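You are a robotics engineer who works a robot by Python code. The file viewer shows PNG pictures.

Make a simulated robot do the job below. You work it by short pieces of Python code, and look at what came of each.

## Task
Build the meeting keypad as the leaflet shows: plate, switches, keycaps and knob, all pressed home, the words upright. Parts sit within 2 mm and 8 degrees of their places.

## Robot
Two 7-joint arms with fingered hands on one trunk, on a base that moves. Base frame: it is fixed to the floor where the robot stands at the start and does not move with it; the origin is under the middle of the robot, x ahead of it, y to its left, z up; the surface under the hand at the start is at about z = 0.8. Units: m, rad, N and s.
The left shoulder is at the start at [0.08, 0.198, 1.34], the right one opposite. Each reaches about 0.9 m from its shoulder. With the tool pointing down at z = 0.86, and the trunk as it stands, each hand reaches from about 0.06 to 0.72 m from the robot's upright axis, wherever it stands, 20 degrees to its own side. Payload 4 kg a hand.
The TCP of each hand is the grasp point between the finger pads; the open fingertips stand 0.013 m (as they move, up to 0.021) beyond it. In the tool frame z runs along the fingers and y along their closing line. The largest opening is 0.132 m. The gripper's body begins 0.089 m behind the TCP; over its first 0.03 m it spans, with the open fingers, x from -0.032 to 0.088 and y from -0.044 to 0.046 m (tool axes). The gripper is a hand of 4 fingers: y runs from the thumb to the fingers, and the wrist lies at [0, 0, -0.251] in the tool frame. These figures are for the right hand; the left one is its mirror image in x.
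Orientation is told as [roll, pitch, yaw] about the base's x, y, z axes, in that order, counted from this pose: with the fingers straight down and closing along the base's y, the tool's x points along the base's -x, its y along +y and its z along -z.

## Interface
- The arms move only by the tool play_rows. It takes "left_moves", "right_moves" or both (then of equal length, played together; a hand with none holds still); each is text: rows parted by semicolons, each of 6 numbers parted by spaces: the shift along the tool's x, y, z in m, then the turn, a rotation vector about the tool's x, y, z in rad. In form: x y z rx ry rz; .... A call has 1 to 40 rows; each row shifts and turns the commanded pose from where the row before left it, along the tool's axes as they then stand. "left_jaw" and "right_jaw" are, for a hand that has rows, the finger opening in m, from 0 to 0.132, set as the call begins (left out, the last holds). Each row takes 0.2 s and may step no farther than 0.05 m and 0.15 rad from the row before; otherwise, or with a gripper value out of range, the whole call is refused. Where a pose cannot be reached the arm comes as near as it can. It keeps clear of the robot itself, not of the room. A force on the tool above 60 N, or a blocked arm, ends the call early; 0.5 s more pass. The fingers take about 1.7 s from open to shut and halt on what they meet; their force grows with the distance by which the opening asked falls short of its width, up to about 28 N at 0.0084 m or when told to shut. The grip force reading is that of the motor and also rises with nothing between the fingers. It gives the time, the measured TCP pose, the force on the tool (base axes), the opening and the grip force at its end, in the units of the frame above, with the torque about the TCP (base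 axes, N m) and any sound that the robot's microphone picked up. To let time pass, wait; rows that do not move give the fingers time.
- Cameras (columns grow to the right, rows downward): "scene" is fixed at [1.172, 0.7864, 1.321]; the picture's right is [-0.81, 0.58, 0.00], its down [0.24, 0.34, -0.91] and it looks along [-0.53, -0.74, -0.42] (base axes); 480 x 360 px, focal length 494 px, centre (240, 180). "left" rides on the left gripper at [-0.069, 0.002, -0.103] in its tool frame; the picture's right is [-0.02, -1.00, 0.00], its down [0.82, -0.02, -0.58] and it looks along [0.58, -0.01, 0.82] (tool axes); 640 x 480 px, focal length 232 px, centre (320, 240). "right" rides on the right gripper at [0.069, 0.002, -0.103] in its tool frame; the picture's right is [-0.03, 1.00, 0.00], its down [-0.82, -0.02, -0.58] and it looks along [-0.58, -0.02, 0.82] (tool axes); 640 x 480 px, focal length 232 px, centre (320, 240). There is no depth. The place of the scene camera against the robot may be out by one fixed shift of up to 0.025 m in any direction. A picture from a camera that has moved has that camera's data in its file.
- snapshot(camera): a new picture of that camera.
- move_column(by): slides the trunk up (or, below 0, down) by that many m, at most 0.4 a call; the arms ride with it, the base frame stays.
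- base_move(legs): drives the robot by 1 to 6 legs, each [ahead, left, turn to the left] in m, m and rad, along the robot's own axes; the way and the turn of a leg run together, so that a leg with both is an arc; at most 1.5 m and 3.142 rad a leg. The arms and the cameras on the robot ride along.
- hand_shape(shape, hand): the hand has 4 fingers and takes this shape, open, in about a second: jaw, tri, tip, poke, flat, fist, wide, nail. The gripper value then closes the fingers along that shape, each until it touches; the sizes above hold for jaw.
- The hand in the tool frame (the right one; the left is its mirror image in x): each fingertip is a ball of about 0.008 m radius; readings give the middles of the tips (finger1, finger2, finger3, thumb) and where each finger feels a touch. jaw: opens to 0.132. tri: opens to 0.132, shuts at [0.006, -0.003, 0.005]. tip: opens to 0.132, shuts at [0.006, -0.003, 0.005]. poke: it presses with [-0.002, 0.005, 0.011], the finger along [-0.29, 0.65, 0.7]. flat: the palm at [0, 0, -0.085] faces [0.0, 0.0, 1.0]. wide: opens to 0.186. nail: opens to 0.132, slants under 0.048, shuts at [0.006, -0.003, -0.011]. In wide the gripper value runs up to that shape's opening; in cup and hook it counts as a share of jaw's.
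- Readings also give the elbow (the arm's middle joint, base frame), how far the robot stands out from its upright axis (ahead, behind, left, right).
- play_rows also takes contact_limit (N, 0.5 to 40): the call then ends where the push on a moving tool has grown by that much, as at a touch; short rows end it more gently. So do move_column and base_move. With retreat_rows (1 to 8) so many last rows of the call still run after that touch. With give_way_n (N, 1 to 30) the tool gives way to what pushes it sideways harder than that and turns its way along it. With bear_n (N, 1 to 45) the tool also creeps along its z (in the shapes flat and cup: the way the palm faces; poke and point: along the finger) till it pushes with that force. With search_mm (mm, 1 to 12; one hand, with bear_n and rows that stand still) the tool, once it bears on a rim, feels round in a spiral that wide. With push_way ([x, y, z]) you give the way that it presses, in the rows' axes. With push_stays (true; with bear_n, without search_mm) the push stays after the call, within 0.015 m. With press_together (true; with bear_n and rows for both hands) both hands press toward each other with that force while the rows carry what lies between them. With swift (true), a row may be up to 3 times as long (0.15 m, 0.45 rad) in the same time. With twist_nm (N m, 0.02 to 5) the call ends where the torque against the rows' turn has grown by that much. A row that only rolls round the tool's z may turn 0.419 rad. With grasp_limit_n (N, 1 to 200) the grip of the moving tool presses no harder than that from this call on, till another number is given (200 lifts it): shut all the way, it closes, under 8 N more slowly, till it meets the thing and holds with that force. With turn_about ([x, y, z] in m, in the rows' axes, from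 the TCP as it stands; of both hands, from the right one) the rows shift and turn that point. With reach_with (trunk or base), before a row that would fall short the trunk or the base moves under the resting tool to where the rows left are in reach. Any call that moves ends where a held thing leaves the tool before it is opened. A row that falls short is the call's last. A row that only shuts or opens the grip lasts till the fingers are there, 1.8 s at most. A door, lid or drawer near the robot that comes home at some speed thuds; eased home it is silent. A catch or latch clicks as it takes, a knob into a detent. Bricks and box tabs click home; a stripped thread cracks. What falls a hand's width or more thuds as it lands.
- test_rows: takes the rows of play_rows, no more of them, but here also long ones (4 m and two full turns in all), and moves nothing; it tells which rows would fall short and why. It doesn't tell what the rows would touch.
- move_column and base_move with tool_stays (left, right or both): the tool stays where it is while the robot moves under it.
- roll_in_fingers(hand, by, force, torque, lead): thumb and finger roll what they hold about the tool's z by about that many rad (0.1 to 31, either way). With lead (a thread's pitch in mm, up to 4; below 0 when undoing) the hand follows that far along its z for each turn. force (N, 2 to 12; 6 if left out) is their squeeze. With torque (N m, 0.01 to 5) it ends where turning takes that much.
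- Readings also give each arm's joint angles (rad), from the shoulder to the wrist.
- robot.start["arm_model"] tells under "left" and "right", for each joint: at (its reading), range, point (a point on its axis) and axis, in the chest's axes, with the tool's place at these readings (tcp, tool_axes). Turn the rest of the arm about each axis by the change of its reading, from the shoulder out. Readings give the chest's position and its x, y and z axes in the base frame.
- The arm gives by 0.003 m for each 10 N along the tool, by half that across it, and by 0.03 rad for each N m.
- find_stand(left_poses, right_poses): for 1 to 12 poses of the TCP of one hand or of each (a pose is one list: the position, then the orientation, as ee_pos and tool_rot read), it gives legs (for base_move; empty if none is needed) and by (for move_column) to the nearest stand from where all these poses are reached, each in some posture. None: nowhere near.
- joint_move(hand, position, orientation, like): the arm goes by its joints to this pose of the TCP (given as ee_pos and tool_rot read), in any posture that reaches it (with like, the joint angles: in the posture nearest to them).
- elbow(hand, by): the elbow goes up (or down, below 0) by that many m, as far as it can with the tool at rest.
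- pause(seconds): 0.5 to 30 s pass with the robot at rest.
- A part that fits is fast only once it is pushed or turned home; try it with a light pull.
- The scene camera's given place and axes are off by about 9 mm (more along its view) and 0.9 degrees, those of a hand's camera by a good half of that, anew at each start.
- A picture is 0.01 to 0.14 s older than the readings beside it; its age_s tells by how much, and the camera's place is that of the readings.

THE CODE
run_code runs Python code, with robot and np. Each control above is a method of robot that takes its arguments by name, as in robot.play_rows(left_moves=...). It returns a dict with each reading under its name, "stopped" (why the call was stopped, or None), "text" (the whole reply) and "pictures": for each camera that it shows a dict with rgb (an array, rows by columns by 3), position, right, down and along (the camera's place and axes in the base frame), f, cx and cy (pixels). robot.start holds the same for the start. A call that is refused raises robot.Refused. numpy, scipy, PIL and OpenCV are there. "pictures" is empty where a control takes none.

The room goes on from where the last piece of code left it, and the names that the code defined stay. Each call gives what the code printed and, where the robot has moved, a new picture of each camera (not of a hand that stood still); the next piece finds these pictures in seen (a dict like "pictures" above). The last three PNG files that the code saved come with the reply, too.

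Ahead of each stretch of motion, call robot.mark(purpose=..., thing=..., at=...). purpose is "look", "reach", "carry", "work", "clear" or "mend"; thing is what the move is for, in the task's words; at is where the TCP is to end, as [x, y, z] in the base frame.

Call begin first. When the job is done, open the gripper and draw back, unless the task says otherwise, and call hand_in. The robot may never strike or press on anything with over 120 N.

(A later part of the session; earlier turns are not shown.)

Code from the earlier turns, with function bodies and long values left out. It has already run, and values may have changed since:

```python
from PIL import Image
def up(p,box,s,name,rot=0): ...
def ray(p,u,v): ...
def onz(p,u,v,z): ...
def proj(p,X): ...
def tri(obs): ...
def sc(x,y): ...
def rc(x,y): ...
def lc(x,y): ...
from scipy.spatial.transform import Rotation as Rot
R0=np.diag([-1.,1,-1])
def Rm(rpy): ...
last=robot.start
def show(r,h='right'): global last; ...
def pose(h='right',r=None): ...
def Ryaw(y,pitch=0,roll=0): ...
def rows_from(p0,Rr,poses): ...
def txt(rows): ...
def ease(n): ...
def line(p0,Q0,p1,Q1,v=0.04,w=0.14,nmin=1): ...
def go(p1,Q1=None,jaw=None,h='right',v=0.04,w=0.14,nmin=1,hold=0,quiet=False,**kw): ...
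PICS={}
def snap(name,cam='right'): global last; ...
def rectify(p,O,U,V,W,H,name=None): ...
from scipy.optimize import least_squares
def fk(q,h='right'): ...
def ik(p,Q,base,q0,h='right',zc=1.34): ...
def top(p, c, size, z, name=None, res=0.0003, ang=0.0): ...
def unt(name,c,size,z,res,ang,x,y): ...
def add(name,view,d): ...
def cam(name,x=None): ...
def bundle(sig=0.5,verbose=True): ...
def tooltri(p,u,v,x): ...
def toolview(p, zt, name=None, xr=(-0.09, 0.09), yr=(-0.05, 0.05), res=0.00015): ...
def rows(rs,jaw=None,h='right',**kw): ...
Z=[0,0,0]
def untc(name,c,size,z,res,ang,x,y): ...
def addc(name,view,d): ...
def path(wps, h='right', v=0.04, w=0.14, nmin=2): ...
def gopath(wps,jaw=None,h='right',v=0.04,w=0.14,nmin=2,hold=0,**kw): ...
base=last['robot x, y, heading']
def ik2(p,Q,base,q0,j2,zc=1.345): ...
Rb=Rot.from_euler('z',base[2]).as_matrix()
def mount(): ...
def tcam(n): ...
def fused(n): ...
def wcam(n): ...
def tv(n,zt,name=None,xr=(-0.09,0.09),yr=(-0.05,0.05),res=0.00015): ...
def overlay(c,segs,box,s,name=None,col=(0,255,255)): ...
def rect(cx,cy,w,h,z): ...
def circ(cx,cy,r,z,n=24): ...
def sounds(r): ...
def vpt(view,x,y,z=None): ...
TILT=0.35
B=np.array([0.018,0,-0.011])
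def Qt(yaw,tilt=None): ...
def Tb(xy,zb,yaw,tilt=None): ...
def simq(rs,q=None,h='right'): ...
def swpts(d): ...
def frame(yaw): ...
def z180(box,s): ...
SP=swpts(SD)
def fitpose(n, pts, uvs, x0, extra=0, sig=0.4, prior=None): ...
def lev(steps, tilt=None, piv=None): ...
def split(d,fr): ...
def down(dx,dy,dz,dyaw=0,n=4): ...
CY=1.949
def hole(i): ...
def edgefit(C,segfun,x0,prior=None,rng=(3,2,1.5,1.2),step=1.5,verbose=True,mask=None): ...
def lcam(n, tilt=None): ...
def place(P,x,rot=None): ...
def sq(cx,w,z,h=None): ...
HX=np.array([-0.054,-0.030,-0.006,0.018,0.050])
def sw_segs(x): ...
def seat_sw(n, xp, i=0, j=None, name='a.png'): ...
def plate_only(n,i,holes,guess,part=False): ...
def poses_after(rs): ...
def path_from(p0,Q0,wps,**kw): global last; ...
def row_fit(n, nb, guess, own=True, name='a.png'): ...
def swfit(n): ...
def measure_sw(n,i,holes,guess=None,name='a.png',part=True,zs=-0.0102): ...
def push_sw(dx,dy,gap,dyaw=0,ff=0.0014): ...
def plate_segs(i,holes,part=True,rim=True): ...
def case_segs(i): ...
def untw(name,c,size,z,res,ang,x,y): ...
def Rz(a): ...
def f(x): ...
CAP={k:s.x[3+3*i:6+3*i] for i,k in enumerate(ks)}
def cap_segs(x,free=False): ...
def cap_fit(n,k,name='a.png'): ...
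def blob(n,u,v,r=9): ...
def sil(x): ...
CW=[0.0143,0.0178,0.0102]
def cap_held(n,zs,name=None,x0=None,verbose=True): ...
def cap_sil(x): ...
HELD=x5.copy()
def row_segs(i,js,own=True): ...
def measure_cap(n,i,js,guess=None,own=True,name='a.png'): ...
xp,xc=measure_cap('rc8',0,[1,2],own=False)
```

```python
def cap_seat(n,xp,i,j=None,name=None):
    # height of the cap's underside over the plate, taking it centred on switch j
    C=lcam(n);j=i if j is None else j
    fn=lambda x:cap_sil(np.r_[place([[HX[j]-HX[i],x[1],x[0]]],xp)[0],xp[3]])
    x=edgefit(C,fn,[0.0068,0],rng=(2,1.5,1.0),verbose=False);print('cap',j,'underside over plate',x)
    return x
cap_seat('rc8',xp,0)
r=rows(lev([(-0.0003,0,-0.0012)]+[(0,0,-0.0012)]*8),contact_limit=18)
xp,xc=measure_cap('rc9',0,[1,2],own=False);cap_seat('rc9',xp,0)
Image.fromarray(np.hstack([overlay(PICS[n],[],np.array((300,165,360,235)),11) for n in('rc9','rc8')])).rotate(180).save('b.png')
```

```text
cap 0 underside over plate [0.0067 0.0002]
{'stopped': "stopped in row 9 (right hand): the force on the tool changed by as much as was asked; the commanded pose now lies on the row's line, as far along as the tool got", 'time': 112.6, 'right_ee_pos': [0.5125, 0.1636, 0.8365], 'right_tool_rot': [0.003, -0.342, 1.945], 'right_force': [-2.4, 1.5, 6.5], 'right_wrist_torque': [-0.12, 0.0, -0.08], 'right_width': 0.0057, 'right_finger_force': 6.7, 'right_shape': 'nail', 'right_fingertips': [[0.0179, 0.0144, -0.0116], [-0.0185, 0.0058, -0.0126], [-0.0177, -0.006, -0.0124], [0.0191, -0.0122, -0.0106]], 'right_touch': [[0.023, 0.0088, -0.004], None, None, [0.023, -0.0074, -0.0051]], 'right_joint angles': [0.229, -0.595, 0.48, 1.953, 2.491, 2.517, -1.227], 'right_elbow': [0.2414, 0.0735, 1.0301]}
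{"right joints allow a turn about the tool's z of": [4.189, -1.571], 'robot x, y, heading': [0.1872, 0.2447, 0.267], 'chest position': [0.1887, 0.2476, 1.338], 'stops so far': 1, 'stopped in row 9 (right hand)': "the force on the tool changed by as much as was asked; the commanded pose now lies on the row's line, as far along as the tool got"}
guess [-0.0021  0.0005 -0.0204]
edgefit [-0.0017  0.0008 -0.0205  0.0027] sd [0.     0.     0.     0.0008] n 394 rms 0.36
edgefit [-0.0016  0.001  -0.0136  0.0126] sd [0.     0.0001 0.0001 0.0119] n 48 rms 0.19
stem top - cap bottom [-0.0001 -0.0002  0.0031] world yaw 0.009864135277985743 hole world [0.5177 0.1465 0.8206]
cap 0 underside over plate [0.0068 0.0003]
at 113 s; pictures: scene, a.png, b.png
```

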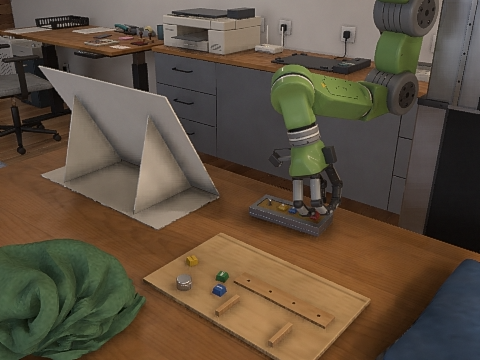

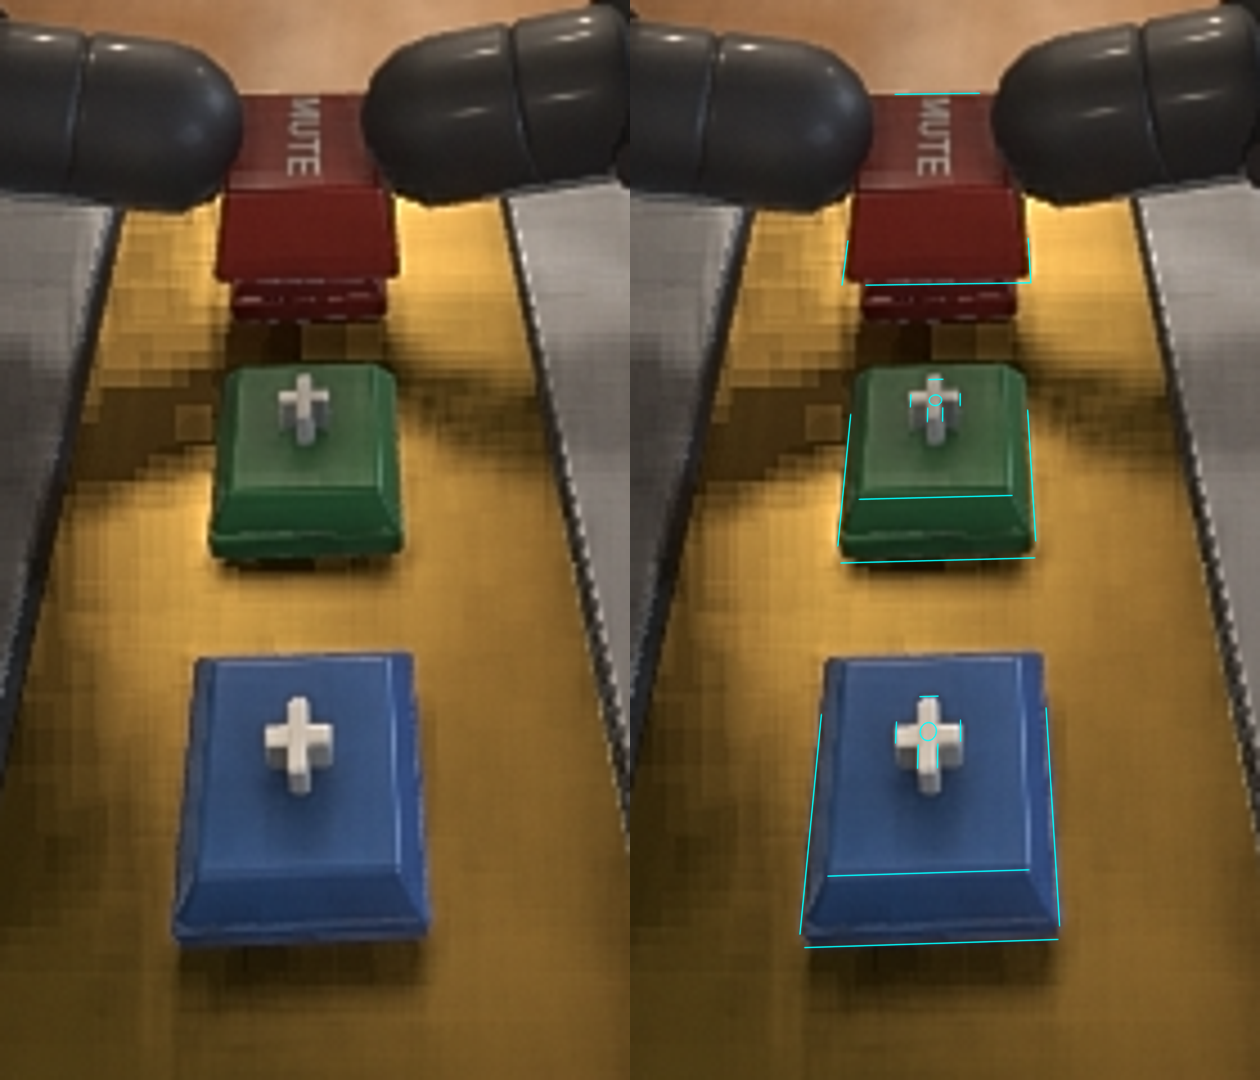

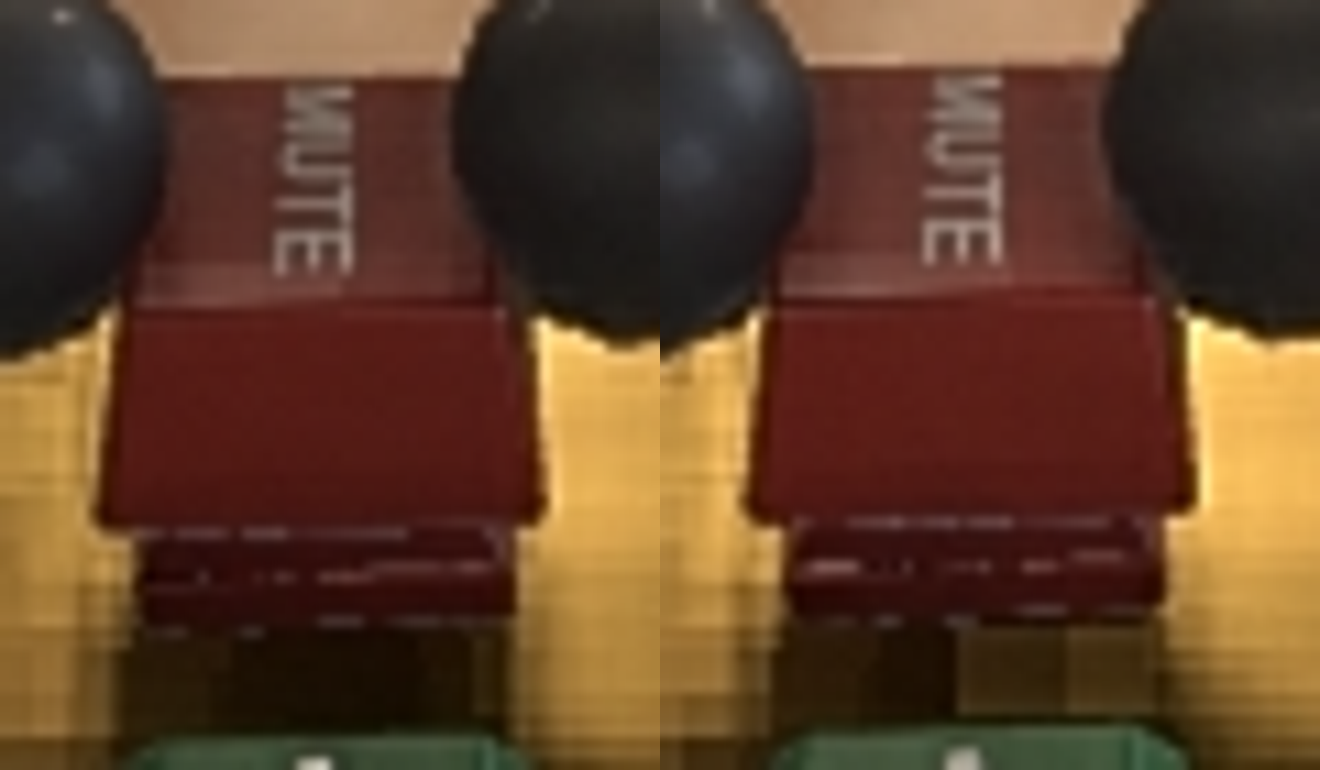

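```python
robot.mark(purpose='clear',thing='red keycap',at=list(Tb(hole(0),0.855,CY)[0]))
r=rows(lev([(0,0,0.0015),(0,0,0.005),(0,0,0.009)]),jaw=0.022)
snap('rc10')
yw=CAP['green'][2]+np.pi/2
tgt=Tb(CAP['green'],0.838,yw)
p0,Q0=pose();b0=p0+Q0@B
def bpath(wps,**kw):
    # waypoints of the pinch point (xyz, yaw); sampled densely so the pinch point, not the TCP, goes straight
    p0,Q0=pose();b=p0+Q0@B;y=Rot.from_matrix(Q0@Rot.from_rotvec([0,TILT,0]).as_matrix()@R0).as_euler('xyz')[2]
    y+=2*np.pi*np.round((wps[0][1]-y)/(2*np.pi));out=[]
    for b1,y1 in wps:
        m=2 if abs(y1-y)>0.6 else 1
        for s_ in np.arange(1,m+1)/m:
            bb=b+(np.array(b1)-b)*s_;out.append(Tb(bb,bb[2],y+(y1-y)*s_))
        b,y=np.array(b1),y1
    return path(out,**kw)
gb=np.r_[CAP['green'][:2],0.838]
rs=bpath([(b0+[0.03,0.006,0.008],2.15),(gb+[-0.03,-0.006,0.014],yw-0.2),(gb,yw)]);qs=simq(rs);print(len(rs));print(np.round(qs[::2],2),np.round(qs[-1],2))
print(robot.test_rows(right_moves=txt(rs))['text'])
```

```text
{'stopped': None, 'time': 113.8, 'right_ee_pos': [0.5126, 0.163, 0.851], 'right_tool_rot': [0.004, -0.348, 1.945], 'right_force': [0.2, -0.2, 0.2], 'right_wrist_torque': [-0.02, -0.01, 0.02], 'right_width': 0.0206, 'right_finger_force': 0.0, 'right_shape': 'nail', 'right_fingertips': [[0.0184, 0.0199, -0.0115], [-0.0175, 0.0177, -0.0109], [-0.0175, -0.0187, -0.0109], [0.0181, -0.0195, -0.0109]], 'right_joint angles': [0.237, -0.621, 0.538, 1.955, 2.433, 2.599, -1.288], 'right_elbow': [0.2418, 0.0742, 1.0308]}
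{"right joints allow a turn about the tool's z of": [4.363, -1.047], 'robot x, y, heading': [0.1872, 0.2447, 0.267], 'chest position': [0.1906, 0.249, 1.3371], 'stops so far': 1}
17
[[ 0.23 -0.61  0.57  1.91  2.4   2.64 -1.35]
 [ 0.2  -0.58  0.7   1.76  2.29  2.75 -1.56]
 [ 0.16 -0.52  0.86  1.51  2.2   2.81 -1.81]
 [ 0.12 -0.41  0.97  1.23  2.14  2.81 -2.05]
 [ 0.08 -0.23  0.99  0.97  2.11  2.76 -2.26]
 [ 0.04 -0.02  0.93  0.76  2.1   2.67 -2.44]
 [ 0.01  0.17  0.81  0.62  2.12  2.56 -2.57]
 [-0.01  0.33  0.67  0.54  2.16  2.43 -2.64]
 [-0.02  0.45  0.56  0.5   2.2   2.33 -2.67]] [-0.02  0.45  0.56  0.5   2.2   2.33 -2.67]
every row is in reach
right fingertips at the last pose, as now bent (base frame): [[0.785, 0.181, 0.838], [0.755, 0.166, 0.85], [0.737, 0.197, 0.85], [0.767, 0.215, 0.838]]
at 114 s; pictures: scene, right
```

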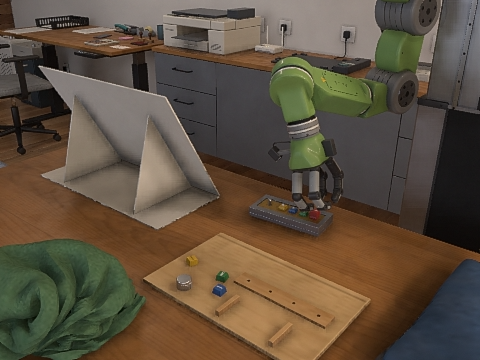

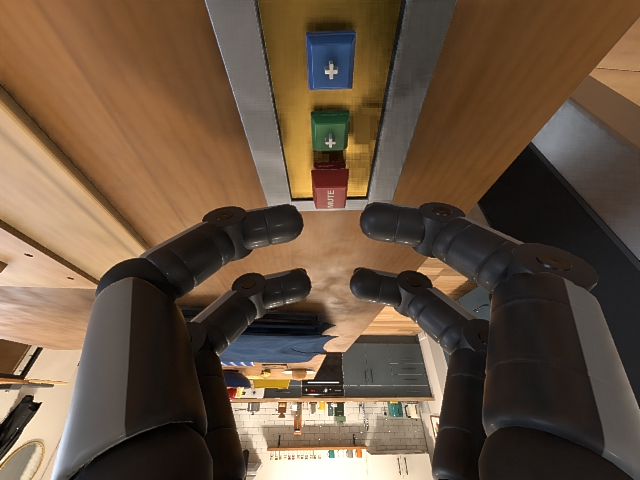

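```python
robot.mark(purpose='reach',thing='green keycap',at=list(Tb(CAP['green'],0.8205,yw)[0]))
r=rows(rs)
def cap_fit(n,k,name='a.png',zt=None):
    if n not in PICS: snap(n)
    C=lcam(n);g=C['F'].T@(np.r_[CAP[k][:2],0.808]-C['Bw']);print('guess',g)
    if zt is not None: g[2]=zt
    def fn(x):
        wt,wb,h=CW[0]/2,CW[1]/2,CW[2]
        T=lambda a,b:np.array([a*wt,b*wt,h]);Bo=lambda a,b:np.array([a*wb,b*wb,0])
        sg=[(Bo(1,1),Bo(1,-1)),(T(-1,1),T(-1,-1)),(Bo(1,1),Bo(-.4,1)),(Bo(1,-1),Bo(-.4,-1))]
        return place(np.array(sg).reshape(-1,3),x).reshape(-1,2,3)
    x=edgefit(C,fn,np.r_[g,0],rng=(6,4,2,1.2),prior=lambda x:[(x[2]-g[2])/0.00003])
    print('cap world',C['Bw']+C['F']@x[:3])
    bx=np.array((280,120,380,240))
    Image.fromarray(np.hstack([overlay(C,list(fn(x)),bx,7),overlay(C,[],bx,7)])).rotate(180).save(name);return x
x=cap_fit('gc1','green')
```

```text
{'stopped': None, 'time': 117.8, 'right_ee_pos': [0.7588, 0.1876, 0.835], 'right_tool_rot': [-0.009, -0.346, -2.619], 'right_force': [-0.1, 0.8, -0.2], 'right_wrist_torque': [0.01, -0.02, 0.02], 'right_width': 0.022, 'right_finger_force': 0.1, 'right_shape': 'nail', 'right_fingertips': [[0.0183, 0.0186, -0.0119], [-0.0181, 0.0194, -0.011], [-0.0176, -0.0194, -0.0111], [0.0186, -0.0205, -0.0109]], 'right_joint angles': [-0.021, 0.438, 0.576, 0.489, 2.206, 2.33, -2.676], 'right_elbow': [0.541, 0.1432, 1.1294]}
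{"right joints allow a turn about the tool's z of": [5.76, -0.524], 'robot x, y, heading': [0.1872, 0.2447, 0.267], 'chest position': [0.1916, 0.2481, 1.3372], 'stops so far': 1}
guess [-0.0018  0.0006 -0.0312]
edgefit [-0.0031  0.0027 -0.0312  0.0074] sd [0.0001 0.0001 0.     0.0107] n 60 rms 0.29
cap world [0.7756 0.1937 0.808 ]
at 118 s; pictures: scene, right, a.png
```

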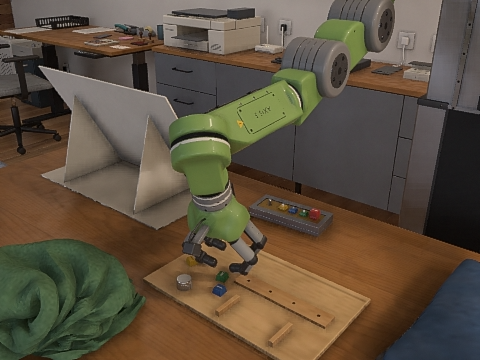

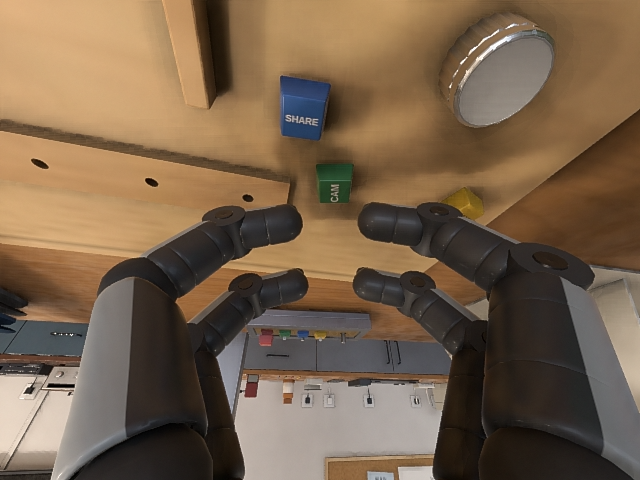

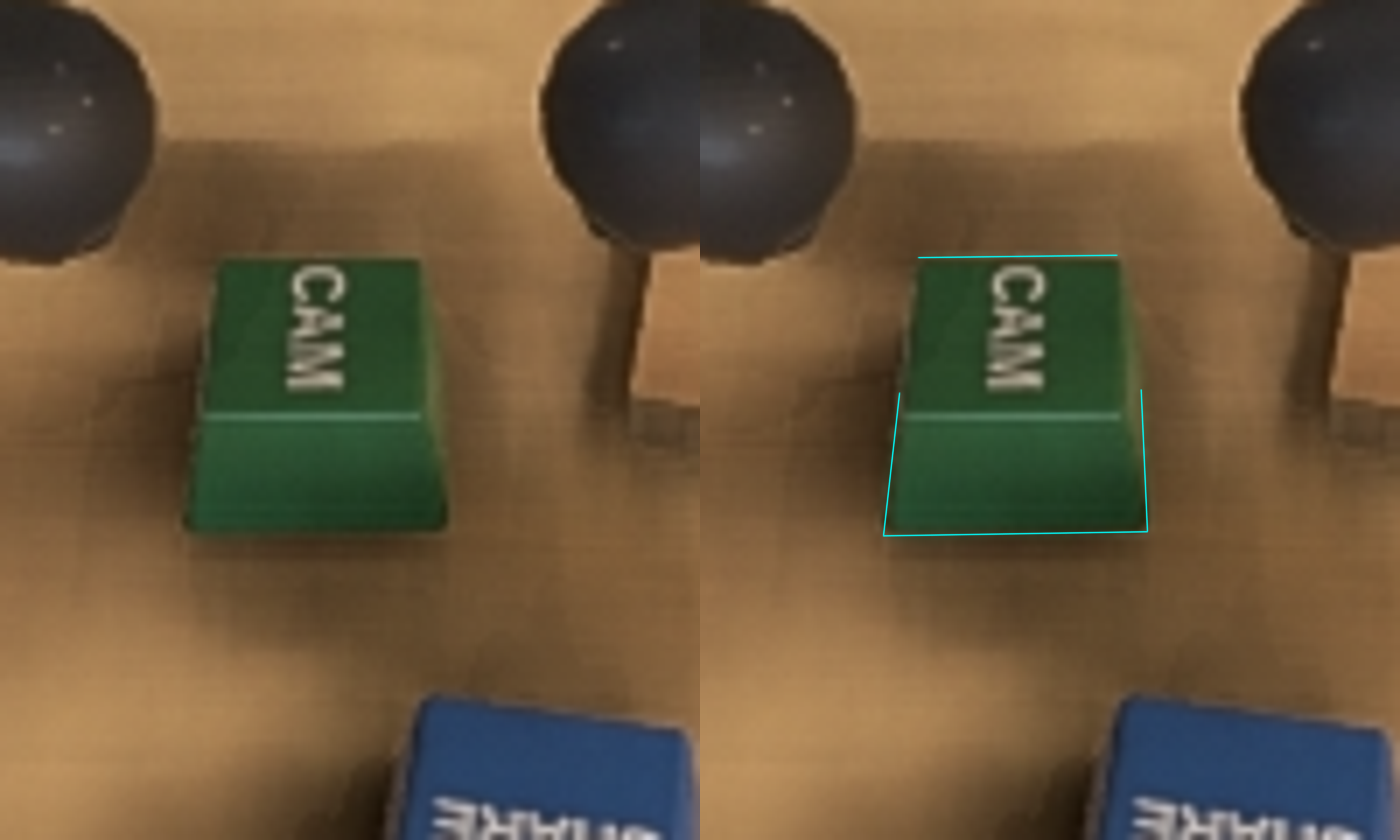

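```python
C=lcam('gc1');hs=[blob('gc1',39,164,13),blob('gc1',152,182,10),blob('gc1',248,198,8)]
s=least_squares(lambda x:(proj(C,place([[0.0453*k,0,0] for k in(-1,0,1)],x))-hs).ravel(),[-0.01,-0.08,-0.027,1.8],x_scale=0.001);print('holder',s.x,s.fun)
zt=0.5*(s.x[2]-0.0045)+0.5*(-0.0312)
x=cap_fit('gc1','green',zt=zt)
r=rows(lev(down(x[0]+0.0008,x[1]+0.0003,x[2]+0.0137,-x[3]*0.7,n=5)),jaw=0.019)
snap('gc2');C=lcam('gc2')
x2=edgefit(C,cap_sil,[-0.0008,0,-0.0137,0],prior=lambda x:[(x[0]+0.0008)/0.0005,(x[2]+0.0137)/0.0005,x[3]/0.02])
up(PICS['gc2'],(240,150,420,270),7,'a.png',180)
```

```text
holder [ 0.0015 -0.086  -0.0256  1.8336] [-0.008   0.0078  0.0172 -0.0095 -0.0092  0.0011]
guess [-0.0018  0.0006 -0.0312]
edgefit [-0.0027  0.0027 -0.0307  0.0088] sd [0.0001 0.0001 0.     0.0112] n 61 rms 0.36
cap world [0.7759 0.1939 0.8085]
{'stopped': None, 'time': 119.3, 'right_ee_pos': [0.7582, 0.185, 0.817], 'right_tool_rot': [-0.008, -0.349, -2.628], 'right_force': [0.4, 0.1, 0.6], 'right_wrist_torque': [-0.02, -0.02, 0.0], 'right_width': 0.0176, 'right_finger_force': 0.0, 'right_shape': 'nail', 'right_fingertips': [[0.0182, 0.0169, -0.0099], [-0.0181, 0.0164, -0.0113], [-0.0181, -0.0168, -0.0105], [0.0188, -0.0164, -0.0103]], 'right_joint angles': [-0.014, 0.468, 0.548, 0.415, 2.286, 2.211, -2.59], 'right_elbow': [0.5459, 0.1413, 1.1325]}
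{"right joints allow a turn about the tool's z of": [5.76, -0.524], 'robot x, y, heading': [0.1872, 0.2447, 0.267], 'chest position': [0.1913, 0.2478, 1.3408], 'stops so far': 1}
edgefit [-0.0021 -0.0001 -0.0145 -0.0134] sd [0.0003 0.0001 0.0004 0.0135] n 46 rms 0.43
at 119 s; pictures: scene, right, a.png
```

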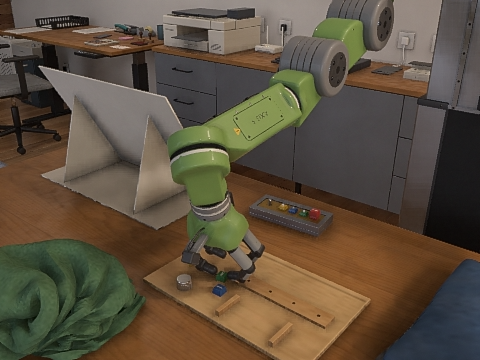

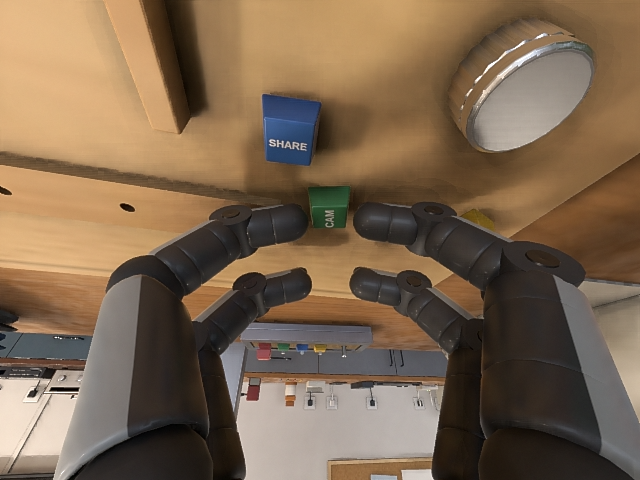

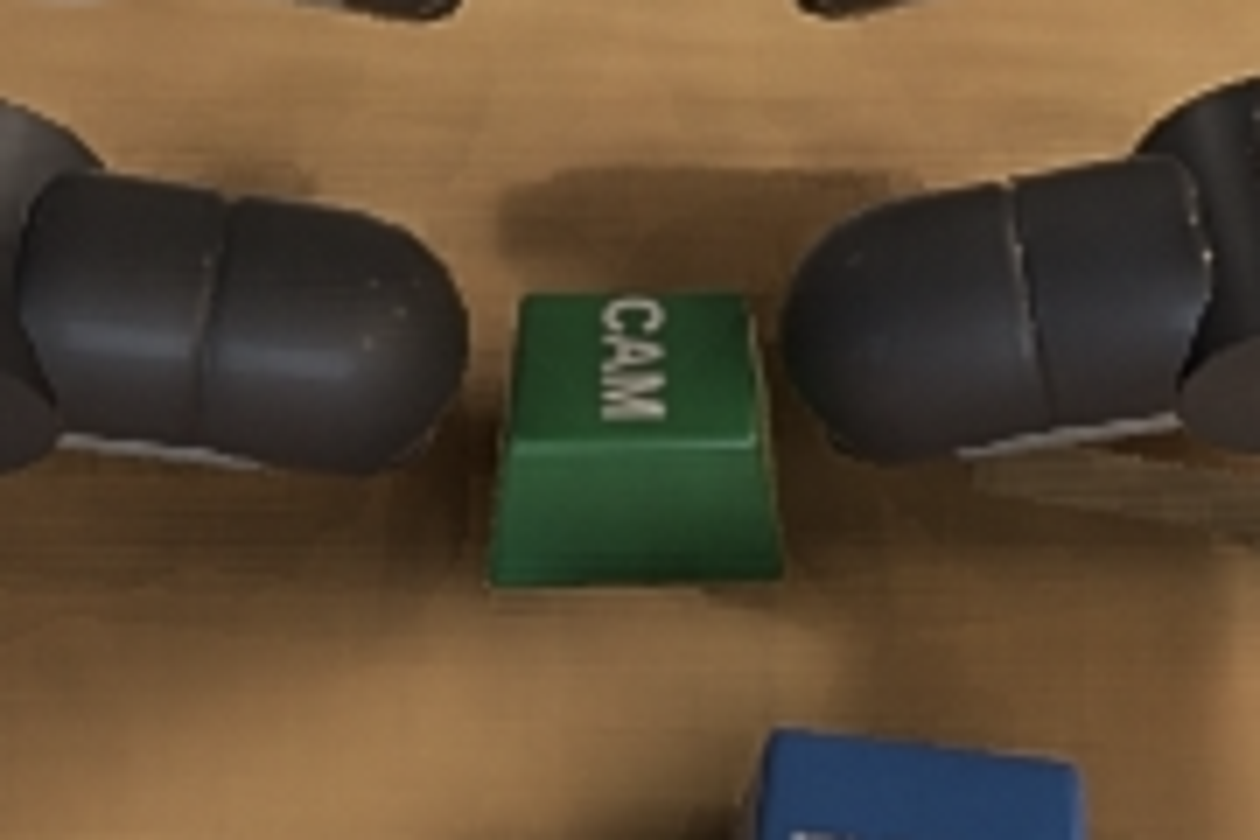

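```python
def cap_top(x):
    wt,h=CW[0]/2-0.0003,CW[2];r_=rect(0,0,2*wt,2*wt,h)
    return place(np.array([(r_[i],r_[i+1]) for i in range(4)]).reshape(-1,3),x).reshape(-1,2,3)
C=lcam('gc1');gb_=C['F'].T@(np.r_[CAP['blue'][:2],0.808]-C['Bw'])
def corners(n,pts): return np.array(pts,float)
# word centres as reference marks (white letters)
def word(n,u,v,ru,rv):
    im=PICS[n]['rgb'].astype(float);sub=im[v-rv:v+rv+1,u-ru:u+ru+1];w=np.clip(sub.min(2)-np.percentile(sub.min(2),40)-25,0,None)
    yy,xx=np.mgrid[-rv:rv+1,-ru:ru+1];return np.array([u+0.5+(w*xx).sum()/w.sum(),v+0.5+(w*yy).sum()/w.sum()])
def onlev(C,uv,z): o,d=ray(C,*uv);return o+d*(z-o[2])/d[2]
w1=[word('gc1',334,193,8,9),word('gc1',302,120,17,8)];w2=[word('gc2',329,218,8,9),word('gc2',288,145,21,8)];print(w1,w2)
P1=np.array([onlev(C,w,zt+CW[2]) for w in w1]);C2=lcam('gc2')
s=least_squares(lambda y:(proj(C2,place(P1,y))-w2).ravel(),[0.002,-0.003,0.017,0],x_scale=0.001);print(s.x,s.fun)
G2=place([x[:3]],s.x)[0];print('cap in hand before closing',G2)
r=rows([Z],jaw=0.0,grasp_limit_n=7)
snap('gc3')
x3=edgefit(lcam('gc3'),cap_sil,np.r_[G2,0],prior=lambda x:[(x[2]-G2[2])/0.00003,x[3]/0.02])
ok=r.get('right_touch') and r['right_touch'][0] and r['right_touch'][3]
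if ok:
    robot.mark(purpose='carry',thing='green keycap',at=list(Tb(hole(1),0.841,CY)[0]))
    r=rows(lev([(0,0,0.003),(0,0,0.006),(0,0,0.009)]))
    snap('gc4');HELD=edgefit(lcam('gc4'),cap_sil,x3,prior=lambda x:[(x[0]-x3[0])/0.00003,x[3]/0.02])
    Image.fromarray(np.hstack([overlay(PICS[n],[],np.array((295,170,365,245)),9) for n in('gc4','gc3')])).rotate(180).save('a.png')
```

```text
[array([334.7134, 192.6751]), array([301.3222, 120.0828])] [array([329.5081, 217.747 ]), array([286.9704, 144.6937])]
[ 0.0016 -0.0028  0.017  -0.0176] [0. 0. 0. 0.]
cap in hand before closing [-0.0011 -0.     -0.0136]
{'stopped': None, 'time': 120.8, 'right_ee_pos': [0.758, 0.1854, 0.817], 'right_tool_rot': [-0.01, -0.348, -2.628], 'right_force': [0.0, -0.4, 0.4], 'right_mean force': [-0.07, 0.14, 0.15], 'right_wrist_torque': [0.03, 0.0, -0.01], 'right_width': 0.0048, 'right_finger_force': 6.5, 'right_shape': 'nail', 'right_fingertips': [[0.0173, 0.0136, -0.0099], [-0.0177, 0.0059, -0.0122], [-0.0181, -0.0066, -0.0121], [0.0196, -0.013, -0.0109]], 'right_touch': [[0.0225, 0.0079, -0.0033], None, None, [0.0219, -0.0074, -0.0052]], 'right_joint angles': [-0.014, 0.464, 0.552, 0.417, 2.286, 2.211, -2.588], 'right_elbow': [0.5459, 0.1413, 1.1325]}
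{"right joints allow a turn about the tool's z of": [5.76, -0.524], 'robot x, y, heading': [0.1872, 0.2447, 0.267], 'chest position': [0.1913, 0.2478, 1.3407], 'stops so far': 1}
edgefit [-0.0009  0.0001 -0.0137 -0.0168] sd [0.0001 0.0001 0.     0.0118] n 44 rms 0.31
{'stopped': None, 'time': 121.9, 'right_ee_pos': [0.7568, 0.1846, 0.8354], 'right_tool_rot': [-0.008, -0.346, -2.628], 'right_force': [0.7, 0.1, 0.2], 'right_wrist_torque': [0.0, 0.01, 0.01], 'right_width': 0.0047, 'right_finger_force': 6.9, 'right_shape': 'nail', 'right_fingertips': [[0.0173, 0.0136, -0.0099], [-0.0177, 0.0059, -0.0122], [-0.0181, -0.0066, -0.0121], [0.0196, -0.013, -0.0109]], 'right_touch': [[0.0222, 0.0083, -0.0036], None, None, [0.022, -0.0085, -0.0049]], 'right_joint angles': [-0.012, 0.412, 0.653, 0.414, 2.238, 2.285, -2.641], 'right_elbow': [0.5402, 0.1411, 1.137]}
{"right joints allow a turn about the tool's z of": [5.76, -0.524], 'robot x, y, heading': [0.1872, 0.2447, 0.267], 'chest position': [0.191, 0.2477, 1.3407], 'stops so far': 1}
edgefit [-0.0009 -0.0001 -0.0138 -0.0296] sd [0.     0.0001 0.0001 0.0141] n 48 rms 0.44
at 122 s; pictures: scene, right, a.png
```

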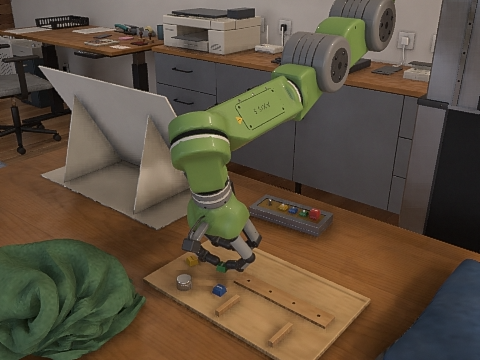

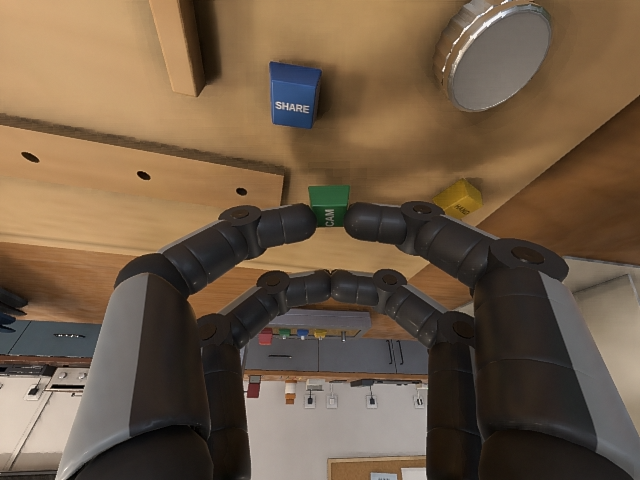

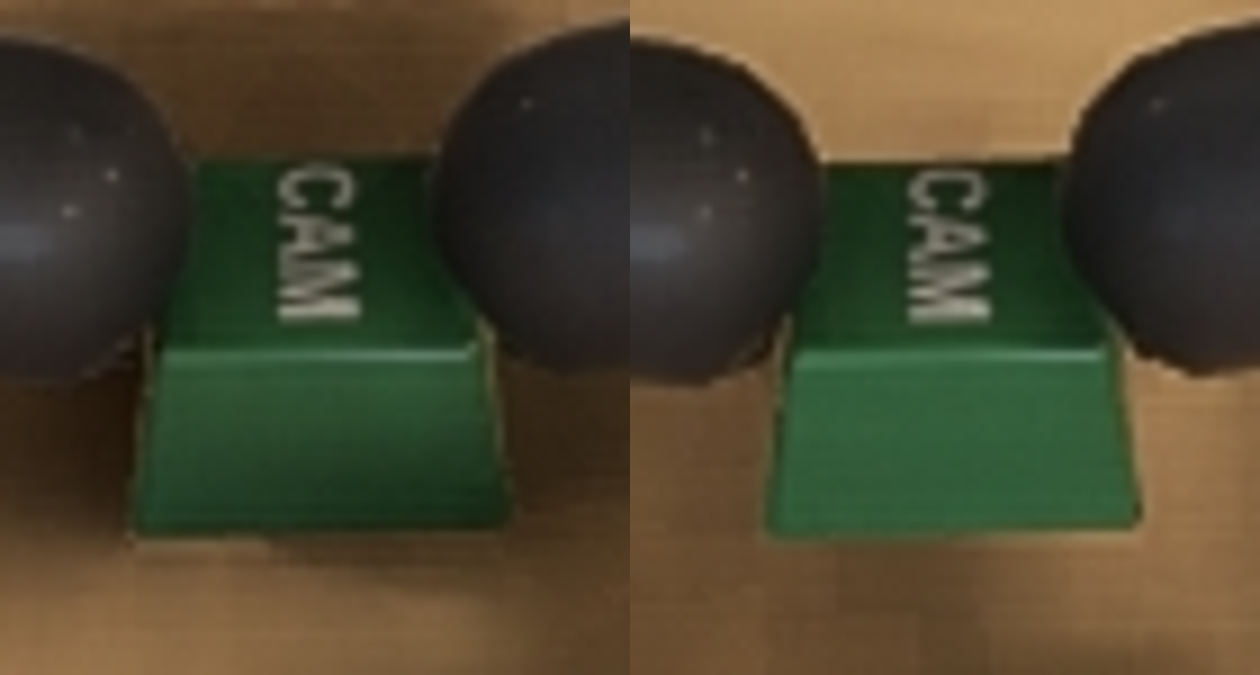

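```python
CASE=np.array([0.5182,0.1465])+frame(CY)[:2,0]*0.054
def carry_cap(i,via_yaw=None):
    hb=np.r_[hole(i)-frame(CY)[:2,0]*HELD[0],0.8205+0.010+0.0045-HELD[2]]
    p0,Q0=pose();b0=p0+Q0@B;y0=Rot.from_matrix(Q0@Rot.from_rotvec([0,TILT,0]).as_matrix()@R0).as_euler('xyz')[2]%(2*np.pi)
    d_=hb-b0;d_[2]=0;d_/=np.linalg.norm(d_);nrm=np.array([0.93,0.37,0])
    rs=bpath([(b0+d_*0.03+[0,0,0.016],y0+(CY-y0)*0.1),(hb+nrm*0.03+[0,0,0.016],CY+(y0-CY)*0.04),(hb,CY)]);qs=simq(rs)
    print(len(rs),np.round(qs.min(0),2),np.round(qs.max(0),2),np.round(qs[-1],2));return rs,qs
rs,qs=carry_cap(1)
print(robot.test_rows(right_moves=txt(rs))['text'])
assert qs[:,1].min()>-0.72
r=rows(rs)
xp,xc=measure_cap('gc5',1,[2,3])
```

```text
18 [-0.01 -0.75  0.71  0.43  2.16  2.33 -2.63] [ 0.34  0.36  1.09  1.76  2.51  2.69 -1.33] [ 0.34 -0.75  0.77  1.76  2.51  2.49 -1.33]
every row is in reach
right fingertips at the last pose, as now bent (base frame): [[0.516, 0.118, 0.847], [0.51, 0.152, 0.861], [0.521, 0.156, 0.861], [0.54, 0.127, 0.847]]
Traceback (most recent call last):
  File "code78", line 11, in <module>
    assert qs[:,1].min()>-0.72
           ^^^^^^^^^^^^^^^^^^^
AssertionError
at 122 s; pictures: scene
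```

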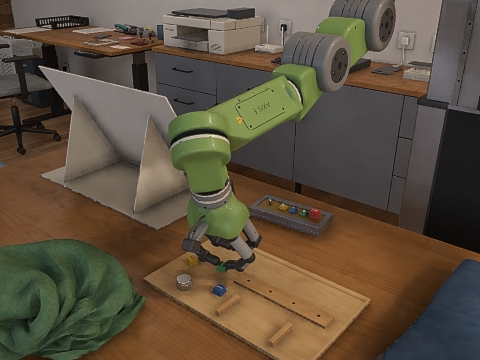

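```python
def jplan(b,yaw,j2,show_=True):
    q0=np.array(last['right_joint angles']);P,Q=Tb(b,b[2],yaw)
    zc=last['chest position'][2];cb=np.array([base[0]+0.004,base[1]+0.003,zc])
    q1,e,ez=ik2(P,Q,base,np.array([0.33,-0.6,0.53,1.9,2.42,2.59,-1.39]),j2,zc=zc);print(np.round(q1,3),e)
    a0,b0_,_=fk(q0);off=pose()[0]-(Rb@a0+cb)
    for s_ in np.linspace(0,1,9):
        a,b_,_=fk(q0+(q1-q0)*s_);Qw=Rb@b_
        if show_: print('   B',Rb@a+cb+off*(1-s_)+Qw@B,'far',(Rb@a+cb+Qw@[-0.018,0,-0.011])[2].round(3),Rot.from_matrix(Qw@R0).as_euler('xyz'))
    return P,Q,q1
hb=np.r_[hole(1)-frame(CY)[:2,0]*HELD[0],0.8205+0.010+0.0045-HELD[2]]
P,Q,q1=jplan(hb+[0,0,0.012],CY,-0.6)
```

```text
[ 0.328 -0.6    0.548  1.936  2.336  2.707 -1.463] 1.9106566518910678e-13
   B [0.7748 0.1947 0.8398] far 0.854 [-0.0083 -0.3401 -2.6275]
   B [0.7575 0.1782 0.824 ] far 0.837 [ 0.007  -0.3131 -2.8525]
   B [0.7349 0.1627 0.8127] far 0.825 [ 0.012  -0.2915 -3.0729]
   B [0.7076 0.1488 0.8065] far 0.818 [ 0.0097 -0.2776  2.9935]
   B [0.6762 0.1372 0.8056] far 0.816 [ 0.0031 -0.273   2.78  ]
   B [0.6416 0.1285 0.8105] far 0.821 [-0.0045 -0.2785  2.5692]
   B [0.6046 0.1232 0.8212] far 0.832 [-0.0096 -0.294   2.3608]
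   B [0.5662 0.1214 0.838 ] far 0.85 [-0.0091 -0.3184  2.1543]
   B [0.5274 0.1233 0.8608] far 0.873 [-0.    -0.35   1.949]
at 122 s; pictures: none, as the robot has not moved
```

```python
p0,Q0=pose();b0=p0+Q0@B
mid=np.array([0.60,0.148,0.868])
rs=bpath([(b0+[-0.03,-0.008,0.016],3.5),(mid,2.15)]);qs=simq(rs);print(len(rs),np.round(qs[-1],2),qs[:,5].max())
P,Q=Tb(hb,hb[2]+0.003,CY);zc=1.34;cb=np.array([base[0]+0.004,base[1]+0.003,zc])
q1,e,ez=ik2(P,Q,base,np.array([0.33,-0.6,0.53,1.9,2.42,2.59,-1.39]),-0.6,zc=zc);print(np.round(q1,2))
for s_ in np.linspace(0,1,9):
    a,b_,_=fk(qs[-1]+(q1-qs[-1])*s_);Qw=Rb@b_;bb=Rb@a+cb+Qw@B
    print(bb,frame(CY)[:2,:2].T@(bb[:2]-hole(1)),Rot.from_matrix(Qw@R0).as_euler('xyz'))
```

```text
15 [ 0.22 -0.53  0.92  1.45  2.36  2.66 -1.53] 2.696823938285954
[ 0.33 -0.6   0.54  1.92  2.39  2.64 -1.42]
[0.5988 0.1472 0.8686] [ 0.0051 -0.0752] [-0.0063 -0.3499  2.1525]
[0.5908 0.1434 0.8647] [ 0.0057 -0.0663] [-0.0055 -0.3498  2.1271]
[0.5825 0.1397 0.8613] [ 0.006  -0.0572] [-0.0047 -0.3497  2.1016]
[0.5739 0.1364 0.8584] [ 0.006 -0.048] [-0.0039 -0.3497  2.0762]
[0.565  0.1332 0.8561] [ 0.0056 -0.0386] [-0.0031 -0.3497  2.0508]
[0.5558 0.1303 0.8542] [ 0.0049 -0.029 ] [-0.0023 -0.3497  2.0253]
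[0.5465 0.1277 0.8529] [ 0.0039 -0.0194] [-0.0015 -0.3498  1.9999]
[0.537  0.1254 0.8521] [ 0.0026 -0.0097] [-0.0008 -0.3499  1.9744]
[0.5274 0.1233 0.8518] [ 0.0009 -0.    ] [ 0.    -0.35   1.949]
at 122 s; pictures: none, as the robot has not moved
```

```python
r=rows(rs)
def jmove(P,Q,j2=-0.6):
    zc=last['chest position'][2]
    q1,e,ez=ik2(P,Q,base,np.array([0.33,-0.6,0.53,1.9,2.42,2.59,-1.39]),j2,zc=zc)
    r=robot.joint_move(hand='right',position=[float(v) for v in P],orientation=[float(v) for v in Rot.from_matrix(Q@R0).as_euler('xyz')],like=[float(v) for v in q1]);show(r);return r
r=jmove(P,Q)
xp,xc=measure_cap('gc5',1,[2,3])
```

```text
{'stopped': None, 'time': 125.3, 'right_ee_pos': [0.589, 0.1654, 0.8647], 'right_tool_rot': [0.0, -0.345, 2.152], 'right_force': [0.0, -0.6, -0.8], 'right_wrist_torque': [0.03, 0.01, -0.03], 'right_width': 0.0045, 'right_finger_force': 6.9, 'right_shape': 'nail', 'right_fingertips': [[0.0177, 0.012, -0.0099], [-0.0177, 0.0059, -0.0122], [-0.0181, -0.0066, -0.0121], [0.018, -0.014, -0.0089]], 'right_touch': [[0.0217, 0.0073, -0.0037], None, None, [0.0207, -0.0087, -0.0051]], 'right_joint angles': [0.213, -0.534, 0.935, 1.435, 2.36, 2.651, -1.527], 'right_elbow': [0.332, 0.0781, 1.0559]}
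{"right joints allow a turn about the tool's z of": [4.538, -1.047], 'robot x, y, heading': [0.1872, 0.2447, 0.267], 'chest position': [0.1902, 0.2468, 1.3401], 'stops so far': 1}
{'stopped': None, 'time': 126.8, 'right_ee_pos': [0.5195, 0.1424, 0.8485], 'right_tool_rot': [0.0, -0.35, 1.948], 'right_force': [0.4, -0.3, 0.3], 'right_wrist_torque': [-0.01, 0.01, 0.04], 'right_width': 0.0045, 'right_finger_force': 6.9, 'right_shape': 'nail', 'right_fingertips': [[0.0177, 0.012, -0.0099], [-0.0177, 0.0059, -0.0122], [-0.0181, -0.0066, -0.0121], [0.018, -0.014, -0.0089]], 'right_touch': [[0.022, 0.0073, -0.0037], None, None, [0.0205, -0.0092, -0.0048]], 'right_joint angles': [0.332, -0.656, 0.63, 1.873, 2.414, 2.611, -1.398], 'right_elbow': [0.2486, 0.081, 1.0367]}
{'robot x, y, heading': [0.1872, 0.2447, 0.267], 'chest position': [0.1899, 0.2469, 1.3374], 'stops so far': 1}
guess [-0.0005 -0.0008 -0.0324]
edgefit [-0.0007 -0.0009 -0.032  -0.0008] sd [0.     0.     0.     0.0008] n 408 rms 0.36
edgefit [-0.001  -0.0004 -0.0146 -0.0354] sd [0.     0.0001 0.0001 0.015 ] n 44 rms 0.42
stem top - cap bottom [ 0.0003 -0.0005 -0.0074] world yaw -0.034587838426523146 hole world [0.5271 0.1244 0.8212]
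at 127 s; pictures: scene, right, a.png
```

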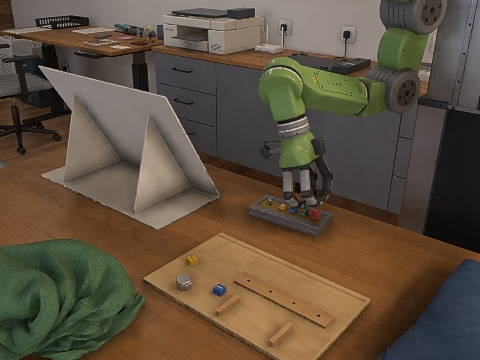

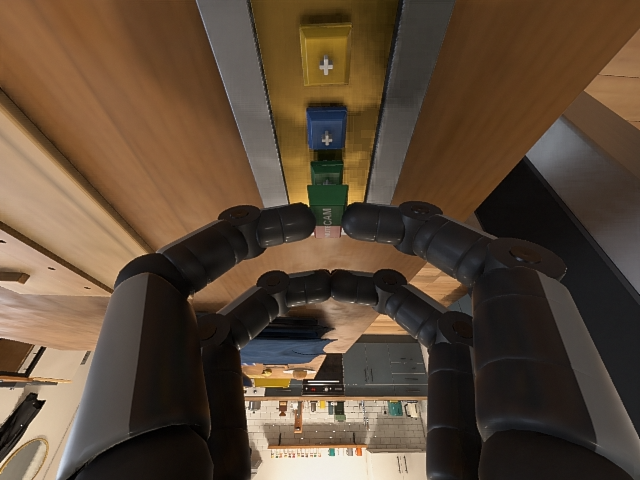

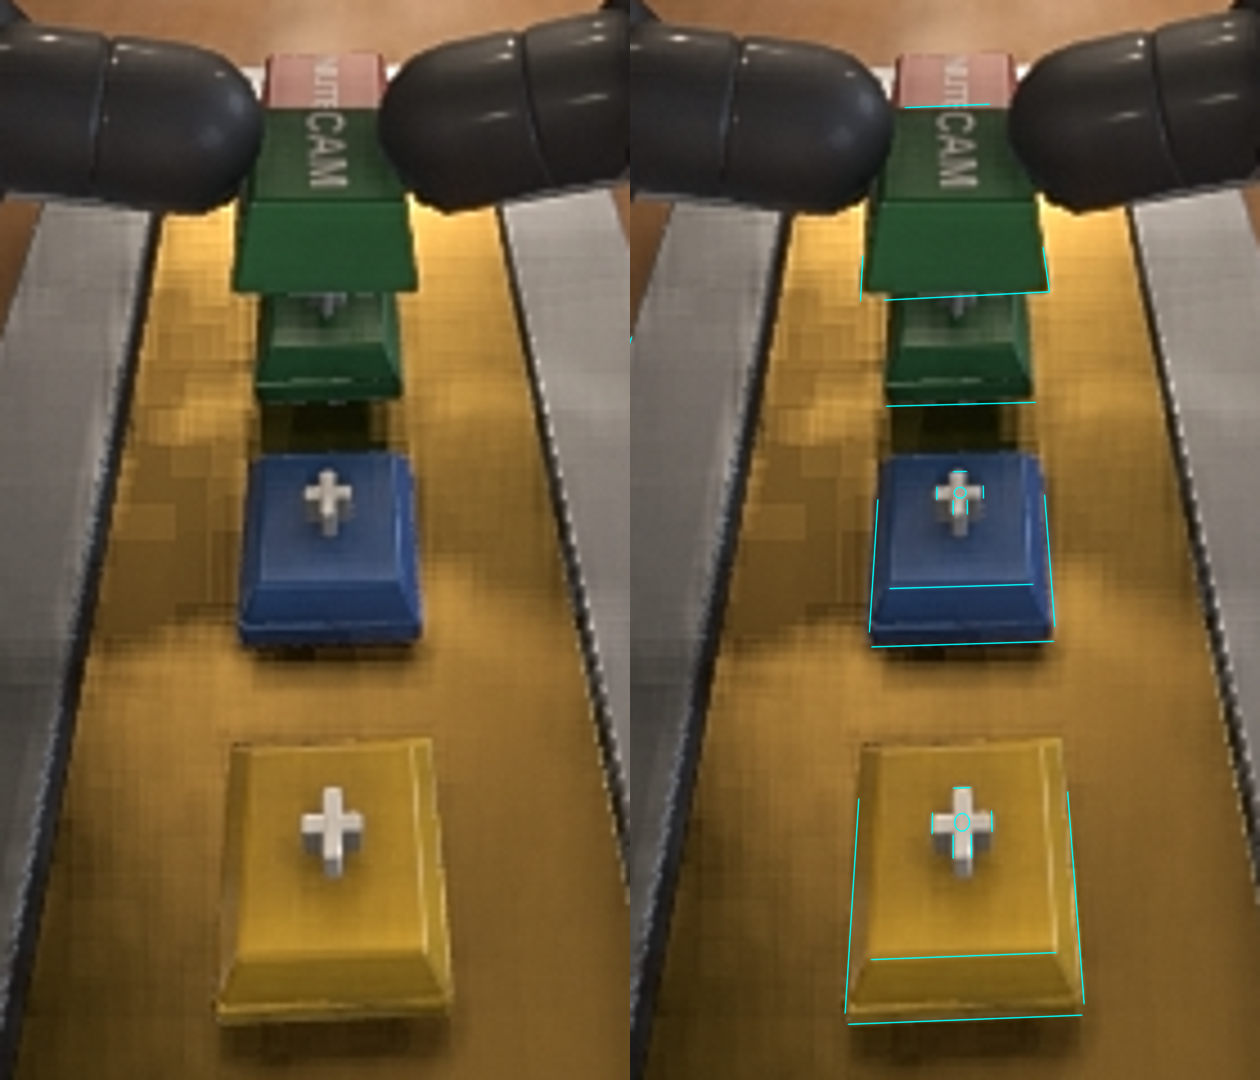

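```python
robot.mark(purpose='work',thing='green keycap',at=list(Tb(hole(1),0.841,CY)[0]))
def cap_touch(dx,dy,gap):
    n=2;st=[(dx*.6,dy*.6,-(gap-0.002)*.55),(dx*.4,dy*.4,-(gap-0.002)*.45)]+[(0,0,-0.0012)]*2
    return rows(lev(st),contact_limit=4)
r=cap_touch(-0.0002,-0.0005,0.0076)
xp,xc=measure_cap('gc6',1,[2,3],own=False)
```

```text
{'stopped': None, 'time': 127.9, 'right_ee_pos': [0.5205, 0.1434, 0.8401], 'right_tool_rot': [0.0, -0.35, 1.95], 'right_force': [-0.9, 0.9, 0.8], 'right_wrist_torque': [-0.02, -0.04, 0.0], 'right_width': 0.0045, 'right_finger_force': 6.8, 'right_shape': 'nail', 'right_fingertips': [[0.0177, 0.012, -0.0099], [-0.0177, 0.0059, -0.0122], [-0.0181, -0.0066, -0.0121], [0.018, -0.014, -0.0089]], 'right_touch': [[0.0212, 0.0074, -0.0041], None, None, [0.0214, -0.0085, -0.005]], 'right_joint angles': [0.332, -0.639, 0.597, 1.869, 2.445, 2.571, -1.374], 'right_elbow': [0.2459, 0.0817, 1.0346]}
{"right joints allow a turn about the tool's z of": [4.538, -1.571], 'robot x, y, heading': [0.1872, 0.2447, 0.267], 'chest position': [0.1896, 0.247, 1.3374], 'stops so far': 1}
guess [-0.0003  0.0003 -0.0231]
edgefit [-0.0007 -0.0009 -0.0241  0.0005] sd [0.     0.     0.     0.0008] n 394 rms 0.34
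edgefit [-0.0009 -0.0006 -0.0147  0.0003] sd [0.     0.0001 0.0001 0.0118] n 45 rms 0.28
stem top - cap bottom [ 0.0002 -0.0002  0.0006] world yaw -0.00020478885654899424 hole world [0.528  0.125  0.8198]
at 128 s; pictures: scene, right, a.png
```

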